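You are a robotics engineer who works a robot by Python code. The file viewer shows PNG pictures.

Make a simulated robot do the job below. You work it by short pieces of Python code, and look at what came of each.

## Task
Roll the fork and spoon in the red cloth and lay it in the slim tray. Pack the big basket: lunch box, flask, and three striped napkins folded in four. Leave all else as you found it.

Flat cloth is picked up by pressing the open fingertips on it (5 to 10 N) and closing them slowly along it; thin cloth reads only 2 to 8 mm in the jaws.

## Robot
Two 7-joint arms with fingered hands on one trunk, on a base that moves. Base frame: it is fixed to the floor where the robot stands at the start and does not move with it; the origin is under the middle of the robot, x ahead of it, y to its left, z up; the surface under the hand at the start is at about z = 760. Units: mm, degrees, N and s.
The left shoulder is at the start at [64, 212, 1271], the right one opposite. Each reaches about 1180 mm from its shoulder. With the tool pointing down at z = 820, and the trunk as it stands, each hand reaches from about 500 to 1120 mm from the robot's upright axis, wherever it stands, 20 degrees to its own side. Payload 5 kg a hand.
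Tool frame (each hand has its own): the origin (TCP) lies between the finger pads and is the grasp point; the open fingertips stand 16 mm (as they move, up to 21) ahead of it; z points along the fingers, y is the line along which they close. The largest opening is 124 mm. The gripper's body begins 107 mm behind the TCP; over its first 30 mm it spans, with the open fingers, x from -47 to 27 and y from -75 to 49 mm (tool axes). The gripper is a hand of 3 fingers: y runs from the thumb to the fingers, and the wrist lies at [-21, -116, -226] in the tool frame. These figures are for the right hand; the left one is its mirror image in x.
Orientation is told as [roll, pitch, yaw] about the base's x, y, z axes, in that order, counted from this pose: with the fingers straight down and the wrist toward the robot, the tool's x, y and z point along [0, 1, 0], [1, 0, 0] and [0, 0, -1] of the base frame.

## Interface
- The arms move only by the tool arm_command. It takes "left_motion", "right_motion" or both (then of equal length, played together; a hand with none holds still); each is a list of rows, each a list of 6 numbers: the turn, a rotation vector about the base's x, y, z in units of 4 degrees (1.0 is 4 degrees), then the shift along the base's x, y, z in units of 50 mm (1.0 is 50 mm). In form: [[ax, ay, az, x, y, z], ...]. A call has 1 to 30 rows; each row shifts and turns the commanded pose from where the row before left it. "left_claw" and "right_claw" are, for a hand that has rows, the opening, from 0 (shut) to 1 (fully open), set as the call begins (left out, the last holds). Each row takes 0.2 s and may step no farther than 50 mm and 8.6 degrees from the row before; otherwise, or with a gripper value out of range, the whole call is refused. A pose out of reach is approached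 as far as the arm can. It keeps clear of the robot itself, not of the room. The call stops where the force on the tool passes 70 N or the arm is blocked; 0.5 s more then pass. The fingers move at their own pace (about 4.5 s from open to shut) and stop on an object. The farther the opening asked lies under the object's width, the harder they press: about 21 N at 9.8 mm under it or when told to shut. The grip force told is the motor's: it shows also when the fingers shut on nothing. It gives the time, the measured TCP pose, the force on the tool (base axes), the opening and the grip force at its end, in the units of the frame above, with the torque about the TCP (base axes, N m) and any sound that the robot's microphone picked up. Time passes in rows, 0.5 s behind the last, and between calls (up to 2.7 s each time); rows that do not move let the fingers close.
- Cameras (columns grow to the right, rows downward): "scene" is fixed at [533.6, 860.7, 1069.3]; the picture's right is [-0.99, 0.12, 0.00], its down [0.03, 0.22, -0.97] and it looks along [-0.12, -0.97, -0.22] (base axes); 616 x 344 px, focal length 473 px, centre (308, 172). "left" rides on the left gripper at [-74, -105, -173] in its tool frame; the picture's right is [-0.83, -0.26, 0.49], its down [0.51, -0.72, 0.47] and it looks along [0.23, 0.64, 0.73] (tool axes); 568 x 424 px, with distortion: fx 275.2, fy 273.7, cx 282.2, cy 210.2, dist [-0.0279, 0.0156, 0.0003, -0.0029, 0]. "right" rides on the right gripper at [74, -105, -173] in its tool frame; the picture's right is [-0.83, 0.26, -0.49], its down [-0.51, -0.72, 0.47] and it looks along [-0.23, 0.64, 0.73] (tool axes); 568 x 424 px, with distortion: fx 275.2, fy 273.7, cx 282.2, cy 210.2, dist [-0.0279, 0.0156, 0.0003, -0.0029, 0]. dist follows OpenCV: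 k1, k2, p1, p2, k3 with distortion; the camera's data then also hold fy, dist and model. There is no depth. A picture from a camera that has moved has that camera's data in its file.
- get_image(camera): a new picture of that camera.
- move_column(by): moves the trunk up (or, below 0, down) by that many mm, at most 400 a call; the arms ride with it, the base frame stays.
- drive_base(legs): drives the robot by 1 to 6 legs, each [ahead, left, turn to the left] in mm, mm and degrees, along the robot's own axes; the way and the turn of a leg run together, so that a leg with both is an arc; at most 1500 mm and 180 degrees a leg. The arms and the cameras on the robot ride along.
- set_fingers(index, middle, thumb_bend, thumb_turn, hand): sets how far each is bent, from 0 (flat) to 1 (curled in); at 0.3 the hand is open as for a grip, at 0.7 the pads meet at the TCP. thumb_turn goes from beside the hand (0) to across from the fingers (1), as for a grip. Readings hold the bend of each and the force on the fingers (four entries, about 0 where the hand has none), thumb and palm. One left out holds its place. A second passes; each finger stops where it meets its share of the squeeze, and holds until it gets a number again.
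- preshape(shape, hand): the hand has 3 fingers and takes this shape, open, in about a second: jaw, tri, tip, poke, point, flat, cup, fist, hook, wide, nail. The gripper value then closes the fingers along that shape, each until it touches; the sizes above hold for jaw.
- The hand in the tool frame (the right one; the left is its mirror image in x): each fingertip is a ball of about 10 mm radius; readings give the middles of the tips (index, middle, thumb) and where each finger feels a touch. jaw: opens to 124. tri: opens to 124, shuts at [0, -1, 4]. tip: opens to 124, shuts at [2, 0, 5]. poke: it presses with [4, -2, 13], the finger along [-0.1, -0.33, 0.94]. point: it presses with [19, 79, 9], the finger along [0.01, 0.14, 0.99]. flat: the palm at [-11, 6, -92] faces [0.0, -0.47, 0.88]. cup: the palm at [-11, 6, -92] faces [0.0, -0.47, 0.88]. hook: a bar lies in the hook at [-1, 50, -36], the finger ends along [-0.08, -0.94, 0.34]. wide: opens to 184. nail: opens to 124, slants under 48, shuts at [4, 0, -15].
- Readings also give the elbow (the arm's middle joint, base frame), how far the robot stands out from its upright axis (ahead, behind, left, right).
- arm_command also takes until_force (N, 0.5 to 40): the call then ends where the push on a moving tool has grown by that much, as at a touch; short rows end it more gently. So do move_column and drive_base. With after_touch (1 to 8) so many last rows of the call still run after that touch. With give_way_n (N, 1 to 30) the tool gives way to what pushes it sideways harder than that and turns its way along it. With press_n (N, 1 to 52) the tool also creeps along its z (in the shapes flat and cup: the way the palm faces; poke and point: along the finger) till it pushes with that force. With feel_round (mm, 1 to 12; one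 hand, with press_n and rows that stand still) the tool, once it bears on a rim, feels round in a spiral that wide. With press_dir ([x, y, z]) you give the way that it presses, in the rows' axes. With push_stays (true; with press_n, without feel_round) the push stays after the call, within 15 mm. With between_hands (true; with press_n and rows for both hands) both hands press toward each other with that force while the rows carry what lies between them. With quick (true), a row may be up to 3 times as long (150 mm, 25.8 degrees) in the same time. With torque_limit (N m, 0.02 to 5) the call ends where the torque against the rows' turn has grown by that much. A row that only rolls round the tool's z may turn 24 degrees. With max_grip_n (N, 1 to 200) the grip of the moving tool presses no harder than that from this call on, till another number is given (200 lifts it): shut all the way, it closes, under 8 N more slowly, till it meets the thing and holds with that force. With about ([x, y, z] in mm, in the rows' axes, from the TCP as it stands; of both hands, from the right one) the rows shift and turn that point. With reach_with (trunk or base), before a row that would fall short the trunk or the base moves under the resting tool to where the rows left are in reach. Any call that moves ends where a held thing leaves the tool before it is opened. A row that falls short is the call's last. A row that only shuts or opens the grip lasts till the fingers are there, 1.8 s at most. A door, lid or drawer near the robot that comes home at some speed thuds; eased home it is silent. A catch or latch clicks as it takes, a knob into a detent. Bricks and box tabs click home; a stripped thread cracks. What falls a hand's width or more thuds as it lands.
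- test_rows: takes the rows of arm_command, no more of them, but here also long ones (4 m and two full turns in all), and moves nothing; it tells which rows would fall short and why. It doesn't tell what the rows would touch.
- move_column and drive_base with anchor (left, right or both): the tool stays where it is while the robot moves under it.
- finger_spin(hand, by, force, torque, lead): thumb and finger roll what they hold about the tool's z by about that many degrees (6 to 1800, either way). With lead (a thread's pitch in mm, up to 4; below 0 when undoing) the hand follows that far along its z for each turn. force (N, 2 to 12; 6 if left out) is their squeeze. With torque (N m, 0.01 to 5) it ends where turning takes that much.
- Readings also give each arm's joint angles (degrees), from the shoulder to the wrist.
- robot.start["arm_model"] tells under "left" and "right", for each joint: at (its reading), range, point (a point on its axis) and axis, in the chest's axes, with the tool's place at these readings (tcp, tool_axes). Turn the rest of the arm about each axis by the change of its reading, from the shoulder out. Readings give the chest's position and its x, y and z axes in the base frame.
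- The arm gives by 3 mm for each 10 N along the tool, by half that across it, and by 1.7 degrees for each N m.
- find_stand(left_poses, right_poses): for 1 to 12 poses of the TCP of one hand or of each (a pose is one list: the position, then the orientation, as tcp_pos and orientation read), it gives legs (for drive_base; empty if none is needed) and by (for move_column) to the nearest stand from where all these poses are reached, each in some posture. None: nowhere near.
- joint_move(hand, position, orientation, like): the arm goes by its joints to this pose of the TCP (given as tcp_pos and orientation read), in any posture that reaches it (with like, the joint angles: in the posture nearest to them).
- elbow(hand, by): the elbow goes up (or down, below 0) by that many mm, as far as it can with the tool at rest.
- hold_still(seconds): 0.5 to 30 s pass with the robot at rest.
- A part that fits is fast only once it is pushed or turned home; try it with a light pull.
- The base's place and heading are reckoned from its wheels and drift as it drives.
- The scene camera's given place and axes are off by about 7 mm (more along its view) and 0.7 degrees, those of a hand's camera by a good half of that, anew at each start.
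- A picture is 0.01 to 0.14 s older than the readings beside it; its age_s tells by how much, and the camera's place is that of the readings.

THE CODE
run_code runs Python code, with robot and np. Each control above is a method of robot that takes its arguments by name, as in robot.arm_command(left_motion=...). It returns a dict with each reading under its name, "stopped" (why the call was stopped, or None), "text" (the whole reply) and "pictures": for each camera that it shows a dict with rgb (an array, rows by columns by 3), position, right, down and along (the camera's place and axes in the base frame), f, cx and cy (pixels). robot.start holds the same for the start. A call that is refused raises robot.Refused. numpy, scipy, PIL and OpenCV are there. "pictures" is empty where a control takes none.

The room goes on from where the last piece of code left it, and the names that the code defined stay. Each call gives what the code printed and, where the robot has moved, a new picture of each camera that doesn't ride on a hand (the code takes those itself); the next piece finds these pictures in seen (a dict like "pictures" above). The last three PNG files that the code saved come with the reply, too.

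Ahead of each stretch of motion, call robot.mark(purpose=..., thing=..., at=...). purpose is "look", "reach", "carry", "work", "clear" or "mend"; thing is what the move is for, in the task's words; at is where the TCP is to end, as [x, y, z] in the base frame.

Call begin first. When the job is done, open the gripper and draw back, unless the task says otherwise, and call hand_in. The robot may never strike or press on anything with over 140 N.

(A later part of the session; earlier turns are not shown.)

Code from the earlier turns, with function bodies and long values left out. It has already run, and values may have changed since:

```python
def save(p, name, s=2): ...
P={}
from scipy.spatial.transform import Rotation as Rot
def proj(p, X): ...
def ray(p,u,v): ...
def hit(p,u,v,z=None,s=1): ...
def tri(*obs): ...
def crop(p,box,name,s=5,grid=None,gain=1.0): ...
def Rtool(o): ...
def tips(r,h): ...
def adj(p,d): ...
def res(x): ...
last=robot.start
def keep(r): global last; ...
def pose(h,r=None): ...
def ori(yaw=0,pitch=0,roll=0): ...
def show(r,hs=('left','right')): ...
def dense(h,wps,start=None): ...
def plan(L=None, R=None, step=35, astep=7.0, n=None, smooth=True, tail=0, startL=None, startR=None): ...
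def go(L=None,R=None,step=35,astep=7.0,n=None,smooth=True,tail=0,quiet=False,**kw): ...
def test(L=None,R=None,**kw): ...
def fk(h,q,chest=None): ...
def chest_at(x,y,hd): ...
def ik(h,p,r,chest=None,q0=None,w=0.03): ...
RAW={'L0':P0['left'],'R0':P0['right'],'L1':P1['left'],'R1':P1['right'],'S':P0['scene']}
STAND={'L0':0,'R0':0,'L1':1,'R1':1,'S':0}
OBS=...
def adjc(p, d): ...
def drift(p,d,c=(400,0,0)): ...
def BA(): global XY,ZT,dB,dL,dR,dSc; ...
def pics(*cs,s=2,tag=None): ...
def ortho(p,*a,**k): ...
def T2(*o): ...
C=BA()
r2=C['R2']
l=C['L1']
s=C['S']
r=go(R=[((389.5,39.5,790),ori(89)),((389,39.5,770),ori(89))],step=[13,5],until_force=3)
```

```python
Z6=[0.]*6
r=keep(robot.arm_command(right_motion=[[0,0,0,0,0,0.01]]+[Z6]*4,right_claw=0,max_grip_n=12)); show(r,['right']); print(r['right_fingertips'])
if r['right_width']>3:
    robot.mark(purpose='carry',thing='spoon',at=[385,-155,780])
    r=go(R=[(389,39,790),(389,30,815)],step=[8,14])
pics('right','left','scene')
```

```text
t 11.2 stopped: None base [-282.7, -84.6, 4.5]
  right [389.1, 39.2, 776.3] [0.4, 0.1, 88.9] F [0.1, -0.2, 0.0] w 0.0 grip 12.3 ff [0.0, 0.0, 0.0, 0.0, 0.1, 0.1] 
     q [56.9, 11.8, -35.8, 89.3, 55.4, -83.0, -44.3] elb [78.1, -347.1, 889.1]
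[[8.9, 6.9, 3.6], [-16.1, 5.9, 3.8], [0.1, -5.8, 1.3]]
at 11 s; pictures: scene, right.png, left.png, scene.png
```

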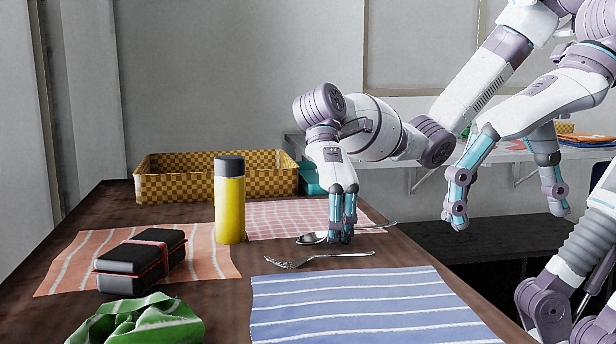

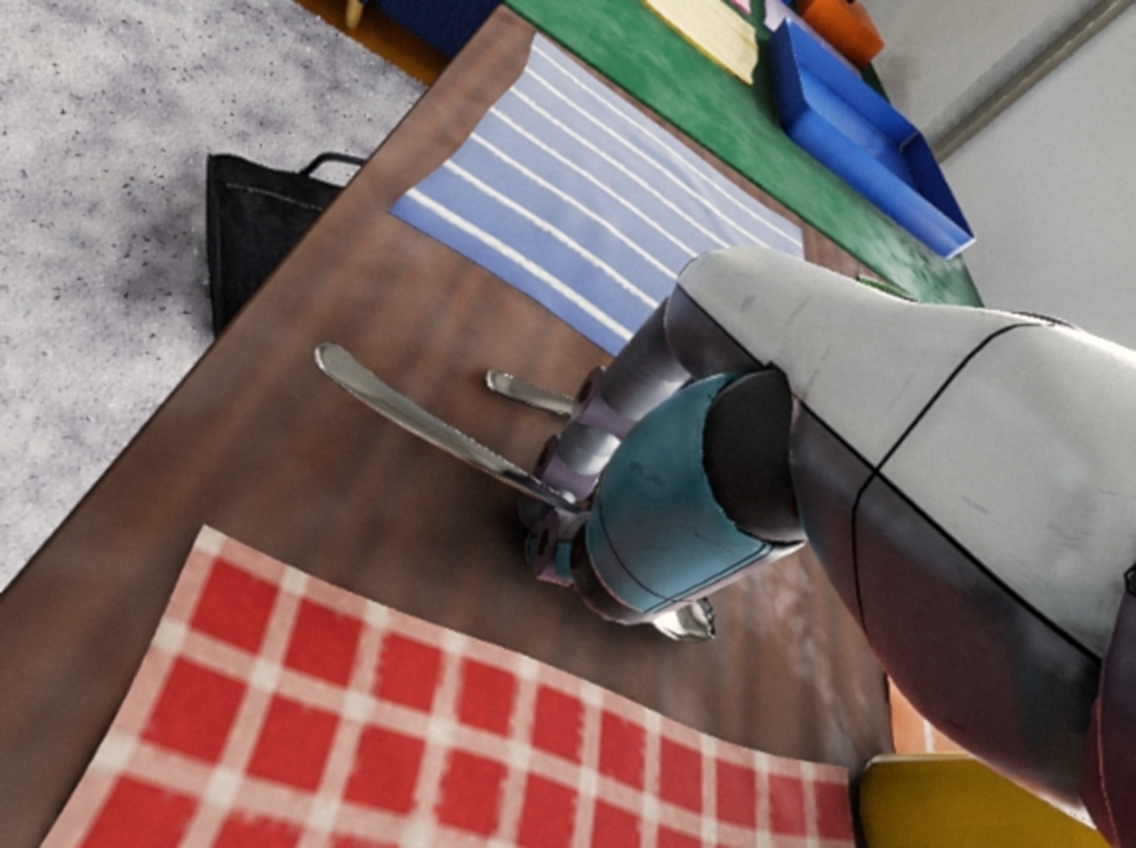

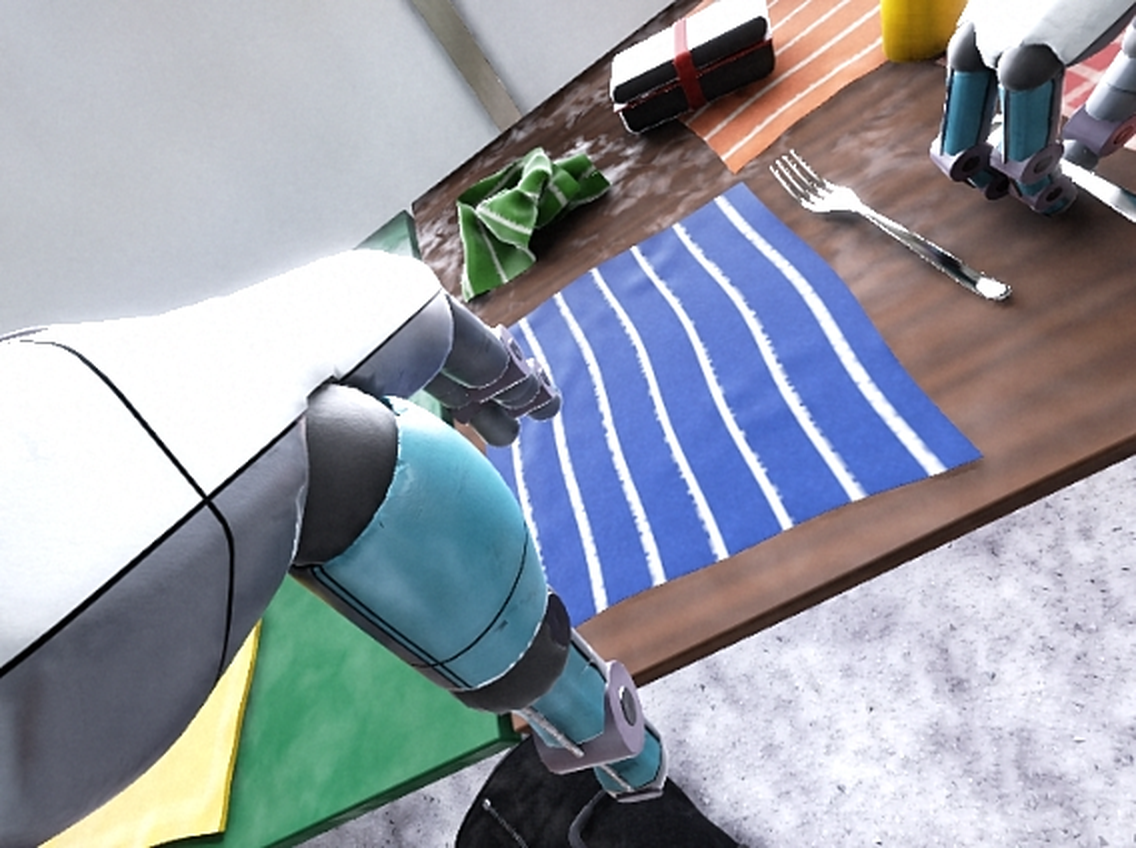

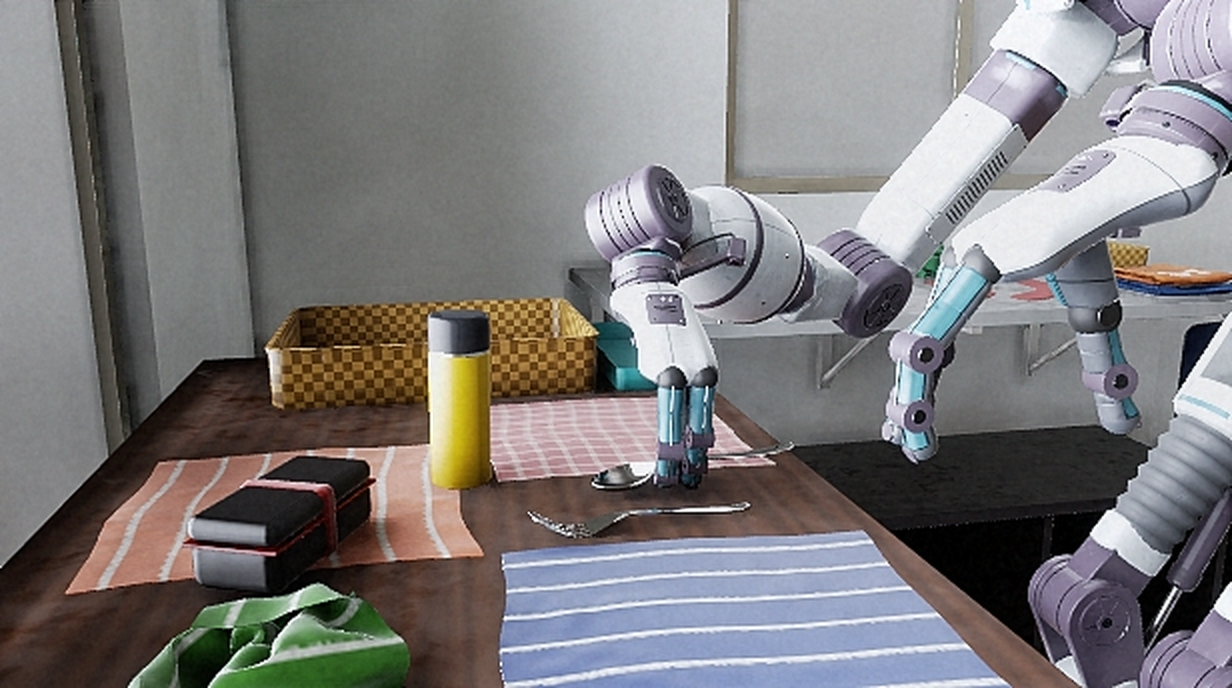

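```python
crop(P['scene'],(280,190,410,260),'a.png',10,10,1.3)
crop(P['right'],(140,150,380,340),'b.png',6,20,1.5)
crop(P['left'],(450,20,568,130),'c.png',8,20,1.2)
print(T2((P['right'],318,348),(P['scene'],795,446)))
print(tips(last,'right'))
```

```text
(array([281.3,  44.4, 797. ]), array([0.6, 0.6]))
[[380.30907272  46.26388001 772.75018357]
 [405.28325044  44.78351471 772.37740283]
 [388.87955837  33.40090439 775.01085469]]
at 11 s; pictures: a.png, b.png, c.png
```

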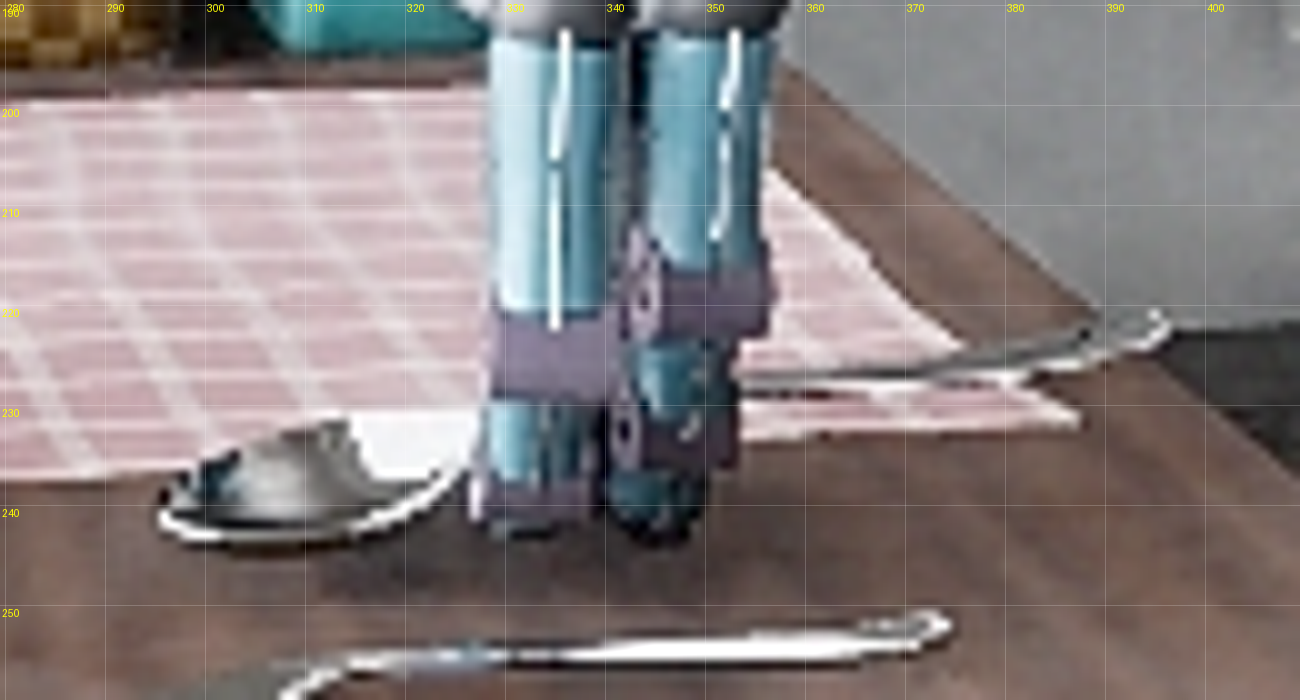

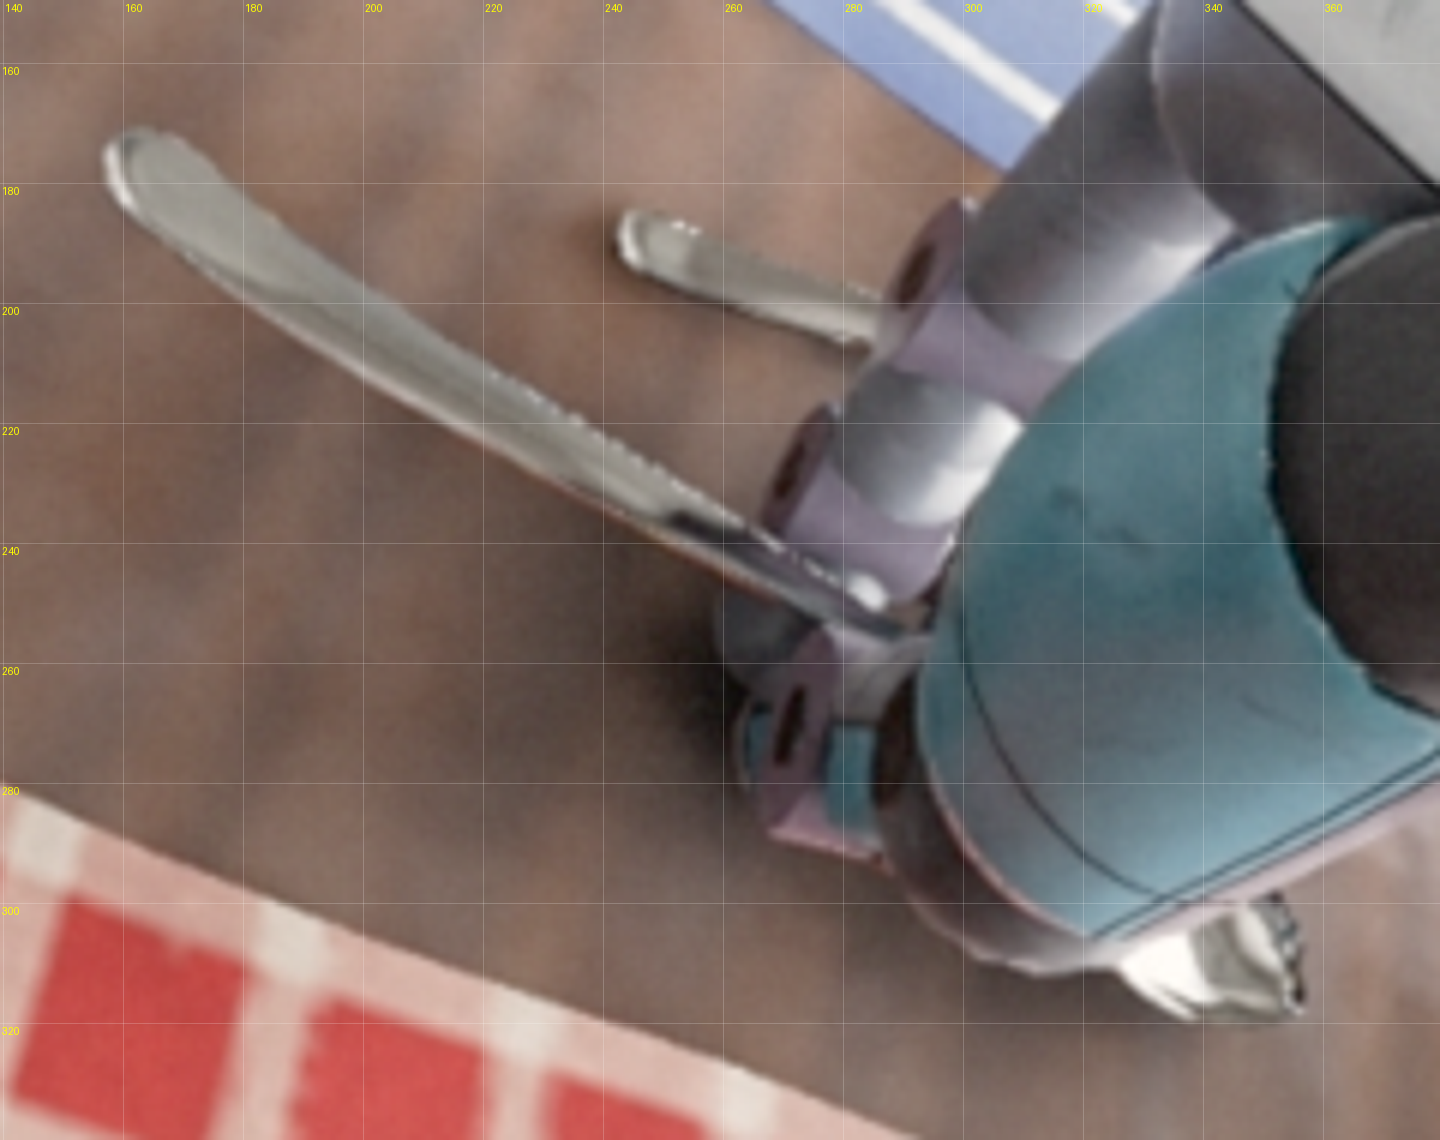

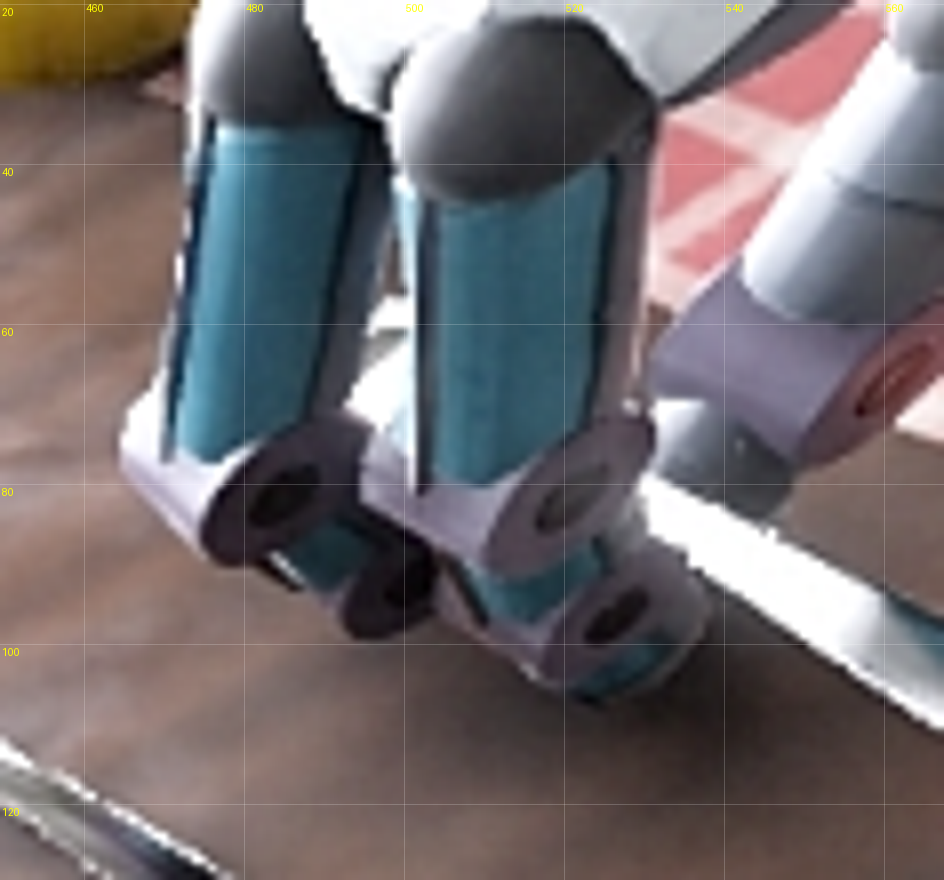

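```python
robot.mark(purpose='mend',thing='spoon',at=[388,40,780.5])
rs=Rot.from_euler('y',-5,degrees=True)*ori(89)
r=go(R=[((388,40,780.5),rs)],n=4,right_claw=0.2)
pics('right','left','scene',s=0)
crop(P['scene'],(280,190,410,260),'a.png',10,10,1.3)
crop(P['right'],(100,150,380,340),'b.png',5,20,1.5)
crop(P['left'],(450,20,568,130),'c.png',8,20,1.2)
print(tips(last,'right'))
```

```text
t 12.4 stopped: None base [-282.7, -84.6, 4.5]
  right [387.4, 40.2, 781.0] [-5.2, -0.1, 89.1] F [0.0, -0.3, -0.1] w 21.8 grip 0.0 ff [0.1, 0.0, 0.1, 0.0, 0.0, 0.0] 
     q [55.4, 13.0, -36.6, 93.4, 52.1, -80.2, -44.8] elb [67.9, -356.9, 883.0]
[[380.02608557  62.42834703 775.41555961]
 [403.52128706  61.75548476 777.55396165]
 [387.08460726  17.21073306 776.04377835]]
at 12 s; pictures: scene, a.png, b.png, c.png
```

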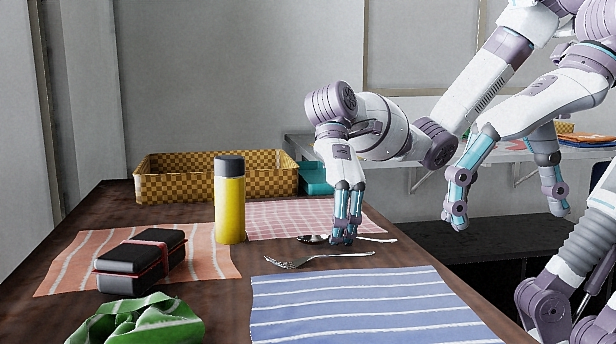

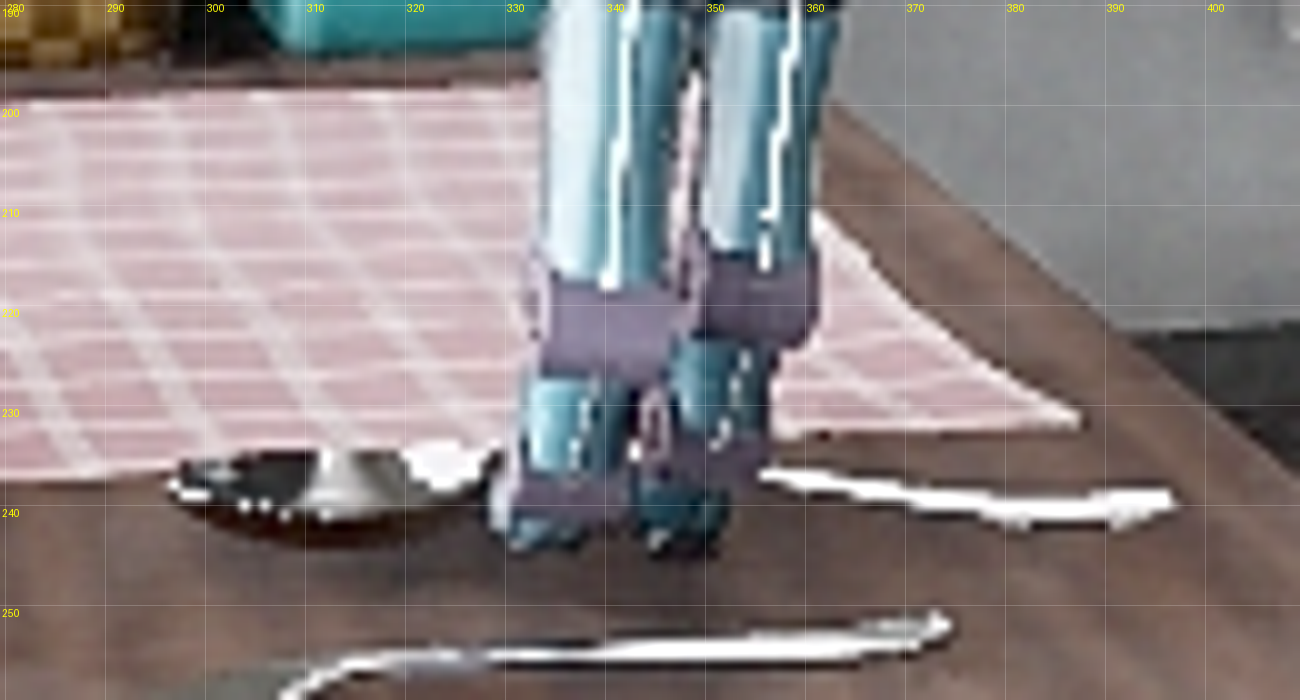

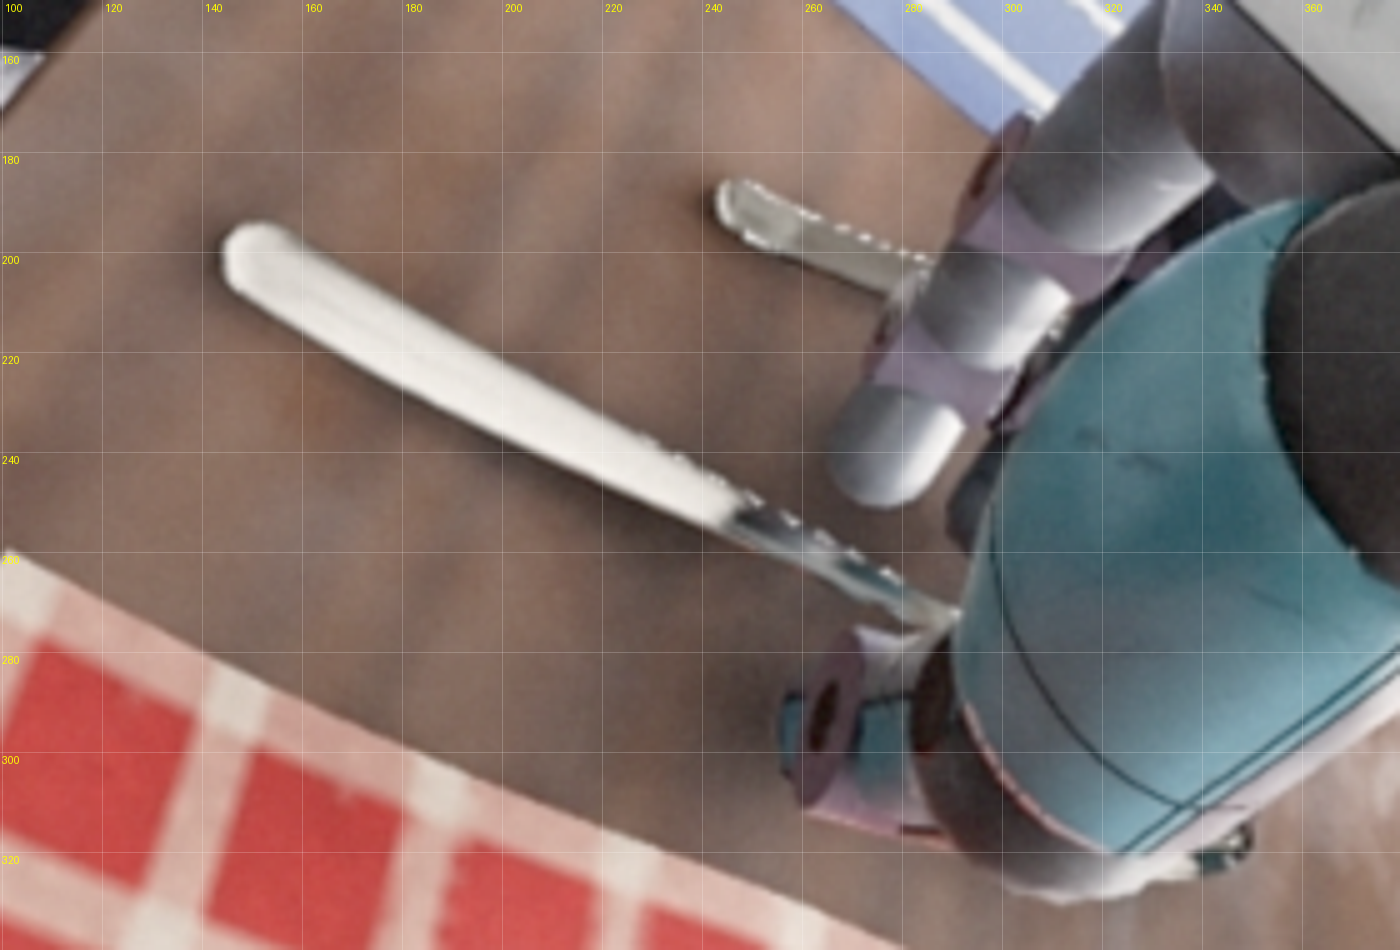

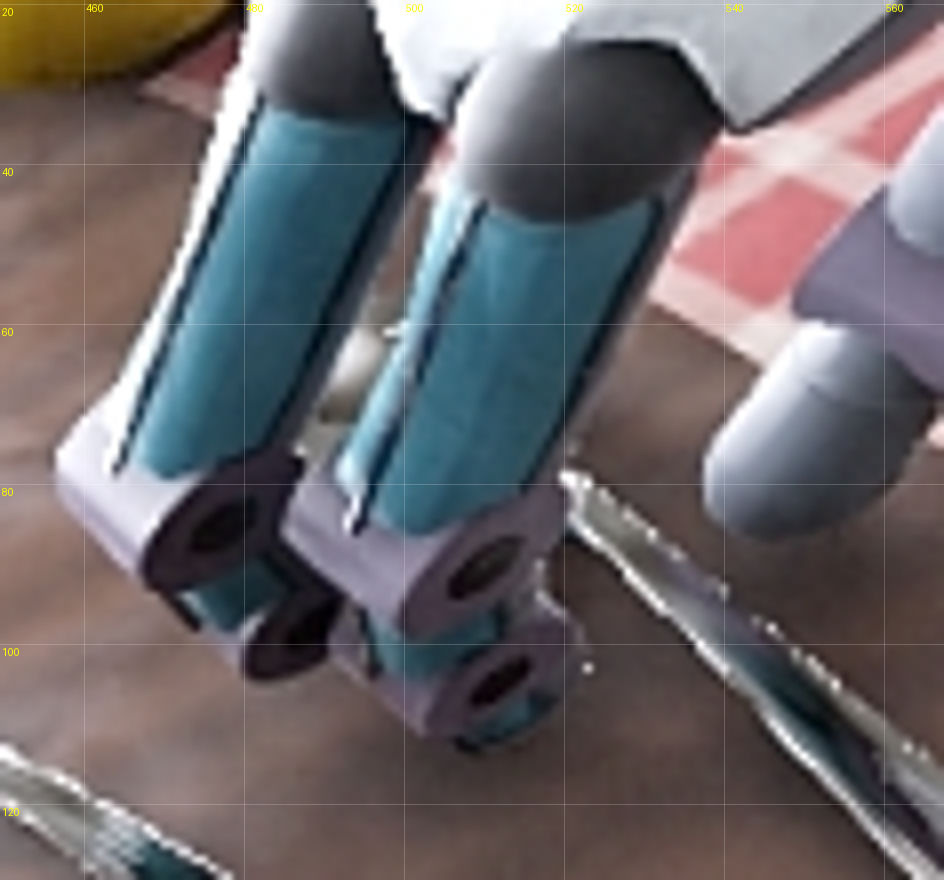

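```python
r=keep(robot.arm_command(right_motion=[Z6]*6,right_claw=0,max_grip_n=5)); show(r,['right']); print(r['right_fingertips'])
pics('right','left','scene',s=0)
crop(P['scene'],(280,190,410,260),'a.png',10,10,1.3)
crop(P['right'],(100,150,380,340),'b.png',5,20,1.5)
```

```text
t 14.6 stopped: None base [-282.7, -84.6, 4.5]
  right [387.6, 40.3, 781.2] [-5.2, -0.2, 89.1] F [-0.4, -0.2, -0.1] w 1.6 grip 5.3 ff [3.2, 2.0, 0.0, 0.0, 5.2, 0.0] 
     q [55.4, 13.0, -36.6, 93.4, 52.2, -80.3, -44.9] elb [67.9, -356.9, 883.0]
[[9.3, 11.8, 4.9], [-15.0, 11.2, 4.6], [0.1, -11.6, 3.7]]
at 15 s; pictures: scene, a.png, b.png
```

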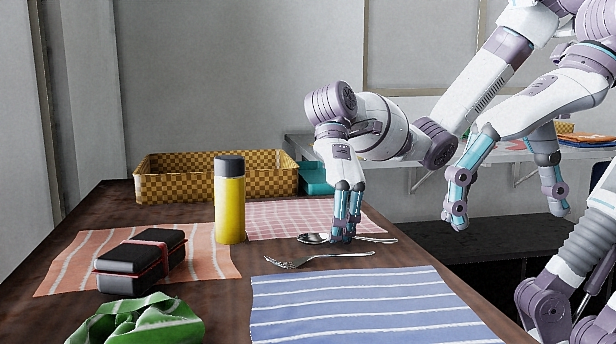

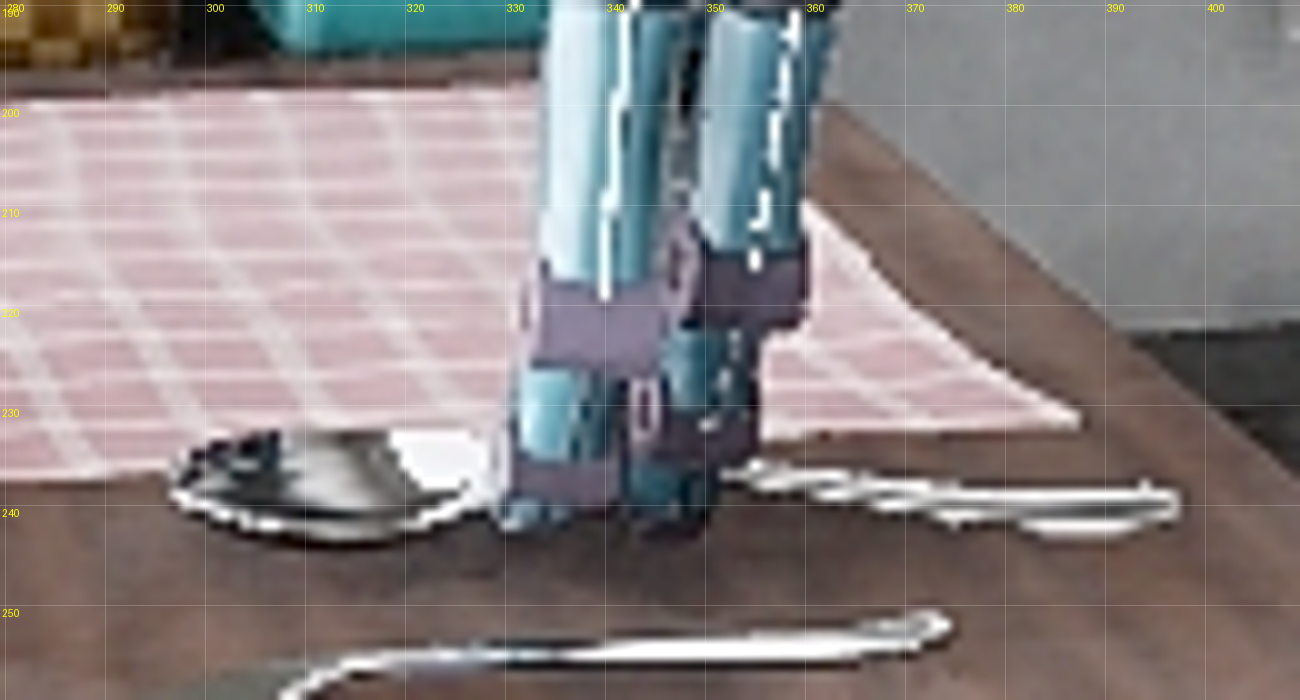

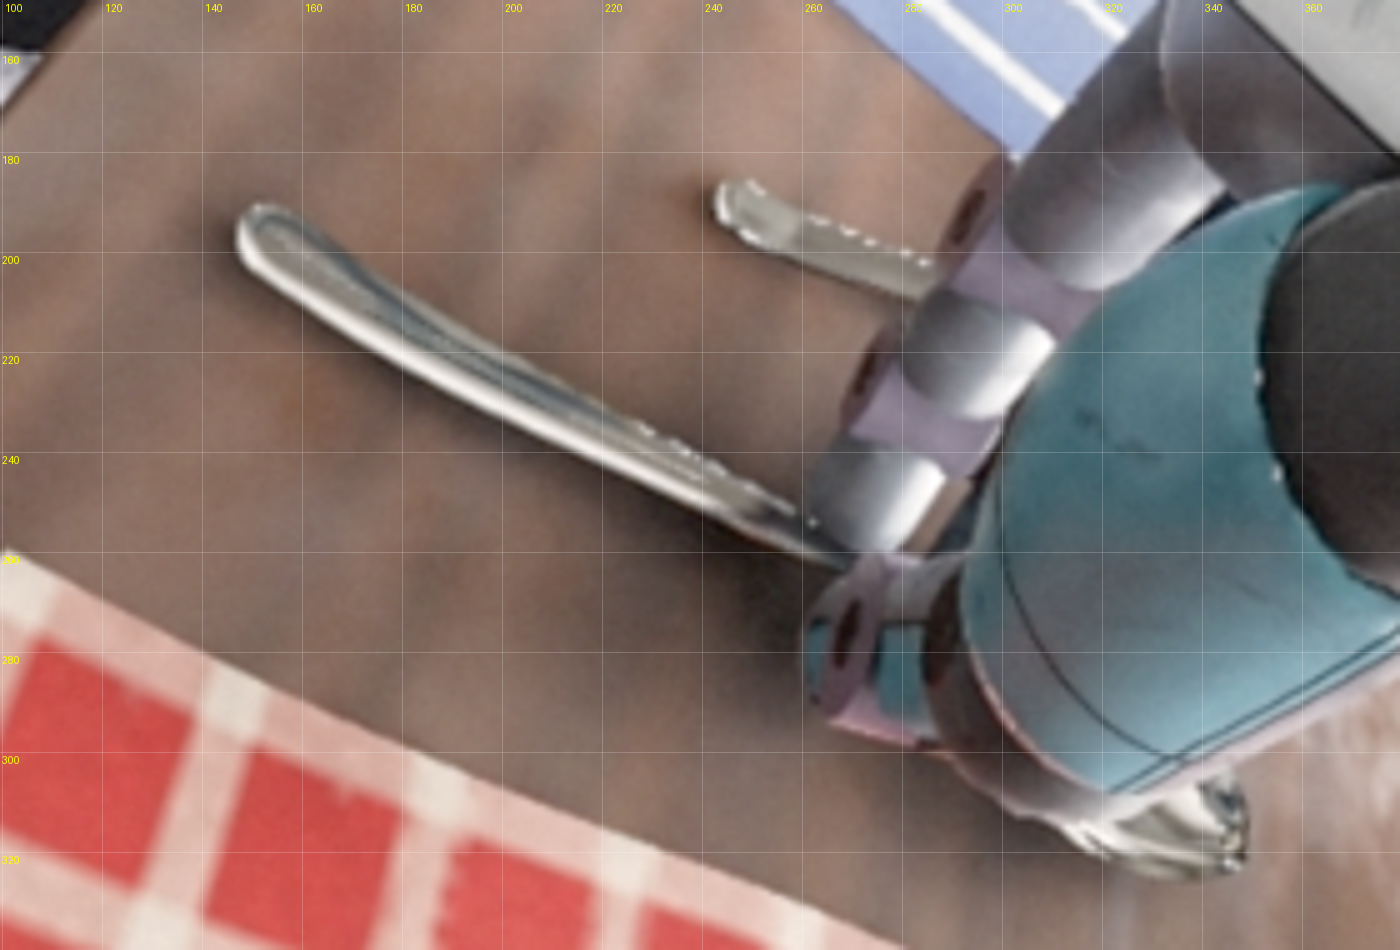

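```python
robot.mark(purpose='carry',thing='spoon',at=[387,-152,783])
r=go(R=[((387.6,40,797),ori(89,0,-5)),((387,10,812),ori(78,0,-5)),((387,-125,812),ori(12,0,-5)),((387,-152,797),ori(3.3,0,-5))],step=[8,14,20,14],astep=6)
print(r['right_fingertips'])
pics('right','scene')
```

```text
t 15.7 stopped: stopped in row 4 (right hand): the held thing left the tool; the commanded pose is now the measured one base [-282.7, -84.6, 4.5]
  right [387.4, 19.5, 810.7] [-5.2, 0.1, 81.0] F [0.2, -0.1, 0.1] w 0.8 grip 5.2 ff [0.0, 0.0, 0.0, 0.0, 0.1, 0.0] 
     q [54.5, 14.5, -34.6, 98.9, 48.3, -81.7, -35.7] elb [61.8, -371.0, 881.1]
[[9.1, 9.0, 3.3], [-15.0, 8.2, 4.1], [-0.3, -6.1, 1.8]]
at 16 s; pictures: scene, right.png, scene.png
```

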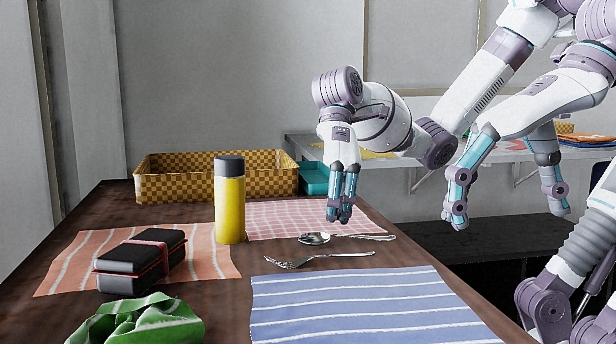

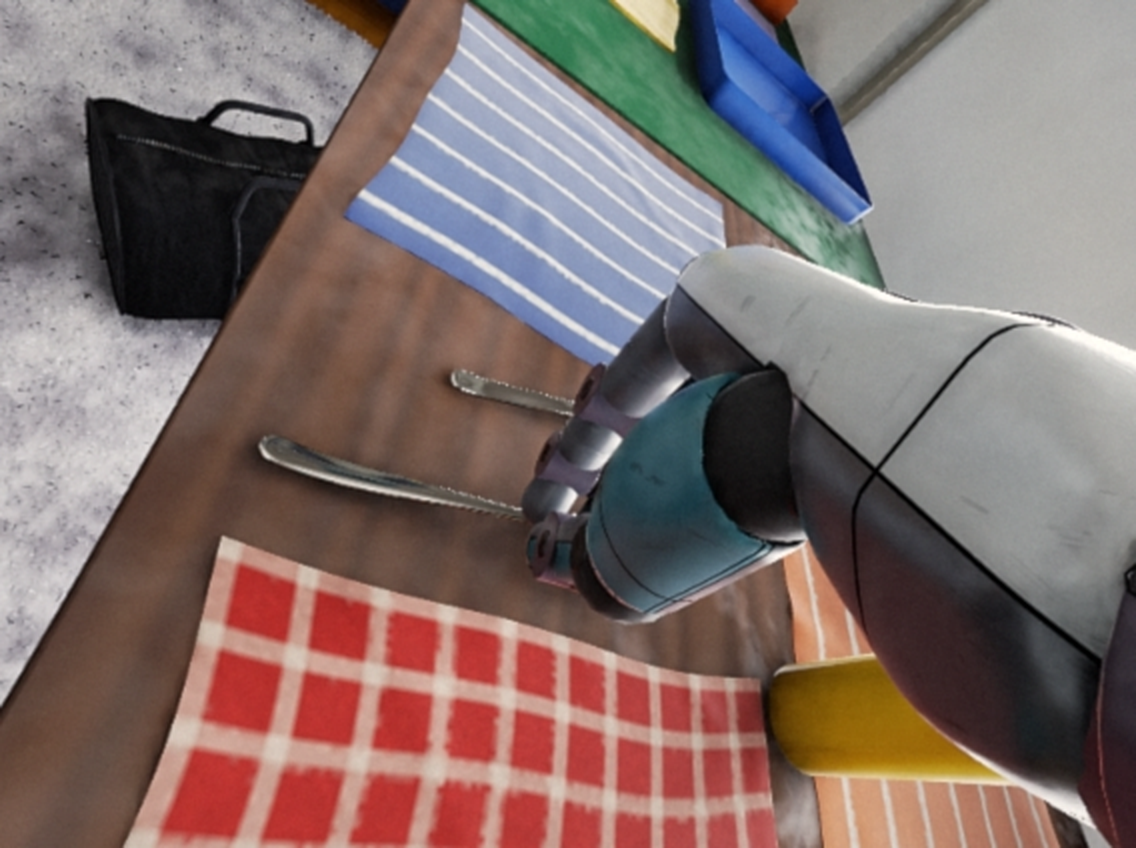

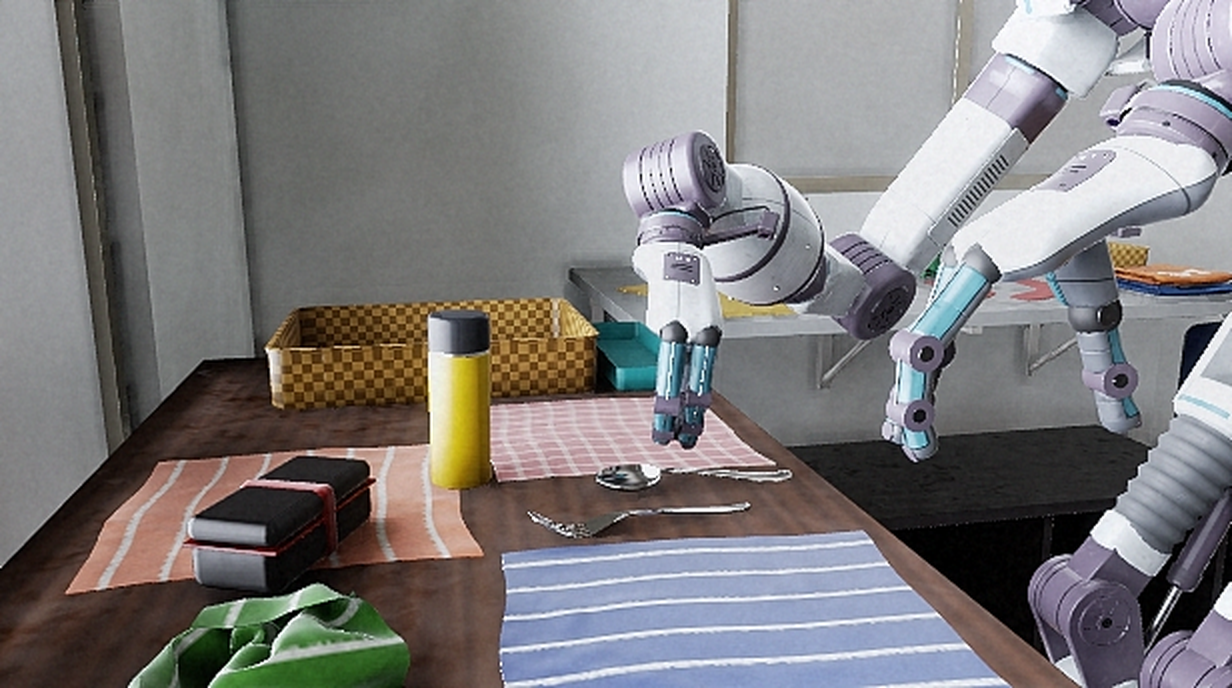

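```python
pics('right','left','scene',s=0)
crop(P['scene'],(280,190,410,260),'a.png',10,10,1.3)
crop(P['left'],(450,20,568,130),'c.png',8,20,1.2)
ortho(P['left'],xr=(300,520),yr=(-40,160),z=775,sc=4,grid=20,name='b.png')
```

```text
at 16 s; pictures: a.png, c.png, b.png
```

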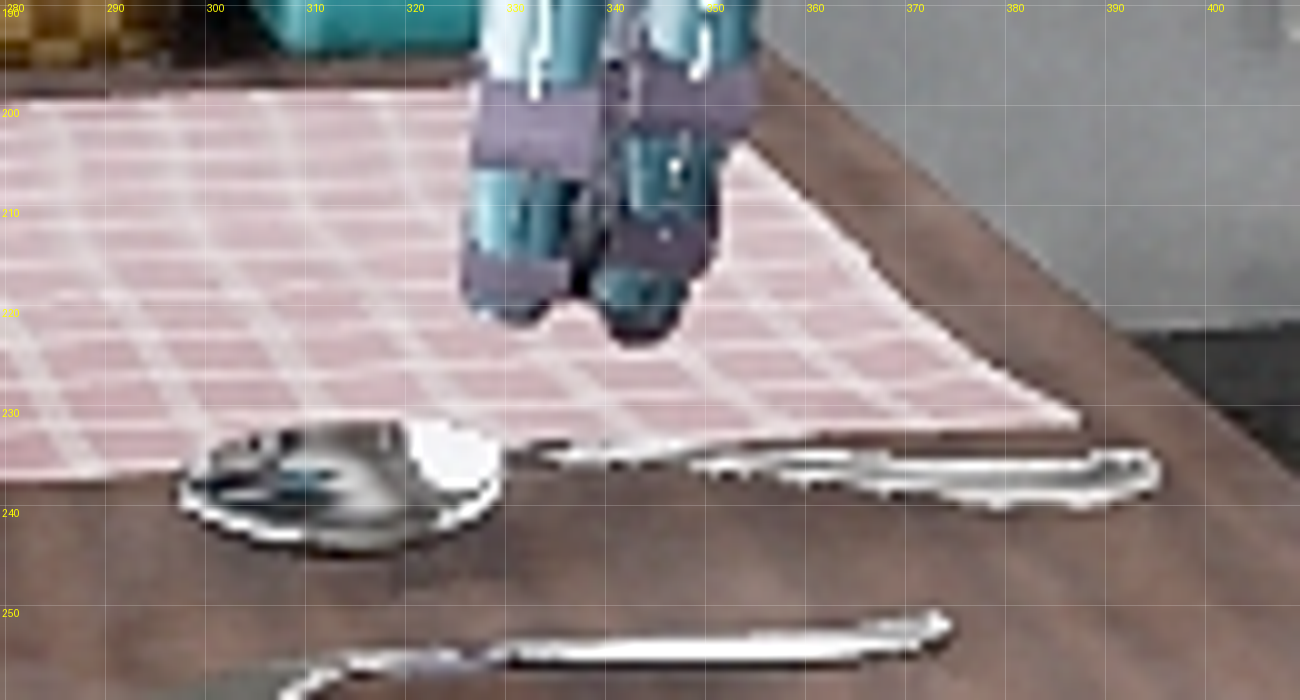

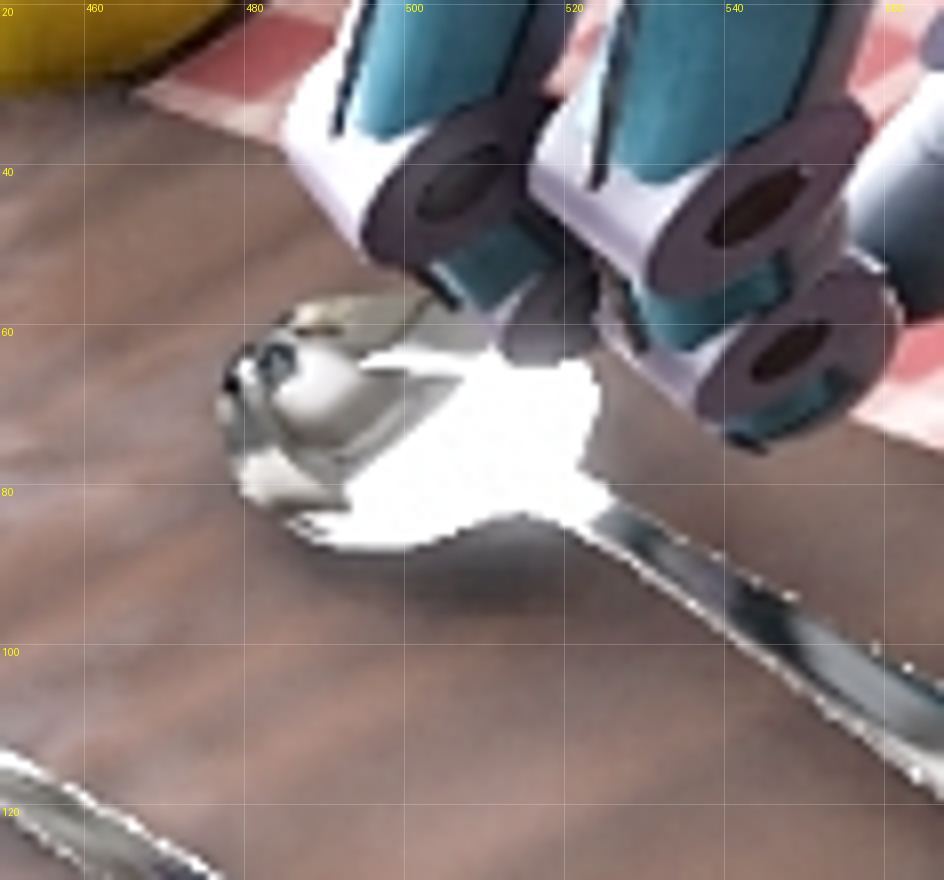

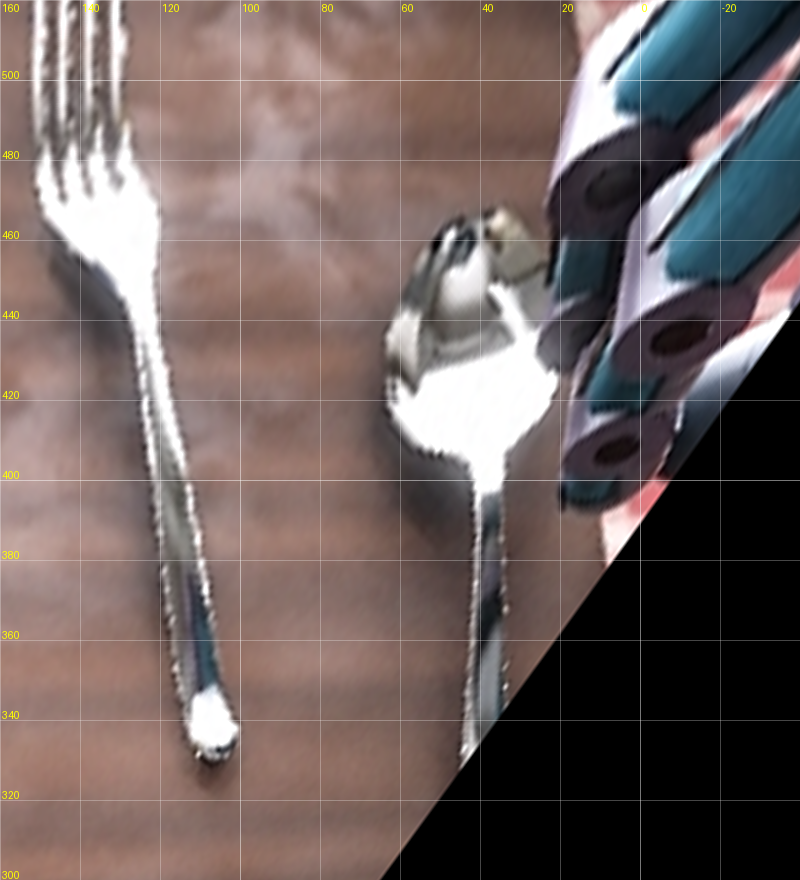

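```python
robot.mark(purpose='mend',thing='spoon',at=[427,40,779])
r=go(R=[((427,40,803),ori(91))],n=5,right_claw=0.45,tail=2)
pics('right','left','scene',s=0)
crop(P['scene'],(280,190,410,260),'a.png',10,10,1.3)
save(P['right'],'c.png')
ortho(P['left'],xr=(300,520),yr=(-40,160),z=775,sc=4,grid=20,name='b.png')
```

```text
t 17.4 stopped: None base [-282.7, -84.6, 4.5]
  right [426.4, 40.1, 803.5] [0.1, 0.1, 91.0] F [-0.2, -0.2, 0.2] w 54.6 grip 0.0 ff [0.0, 0.0, 0.0, 0.0, 0.0, 0.0] 
     q [63.5, 12.6, -38.6, 83.9, 60.8, -82.4, -46.2] elb [119.0, -348.9, 923.0]
at 17 s; pictures: scene, a.png, c.png, b.png
```

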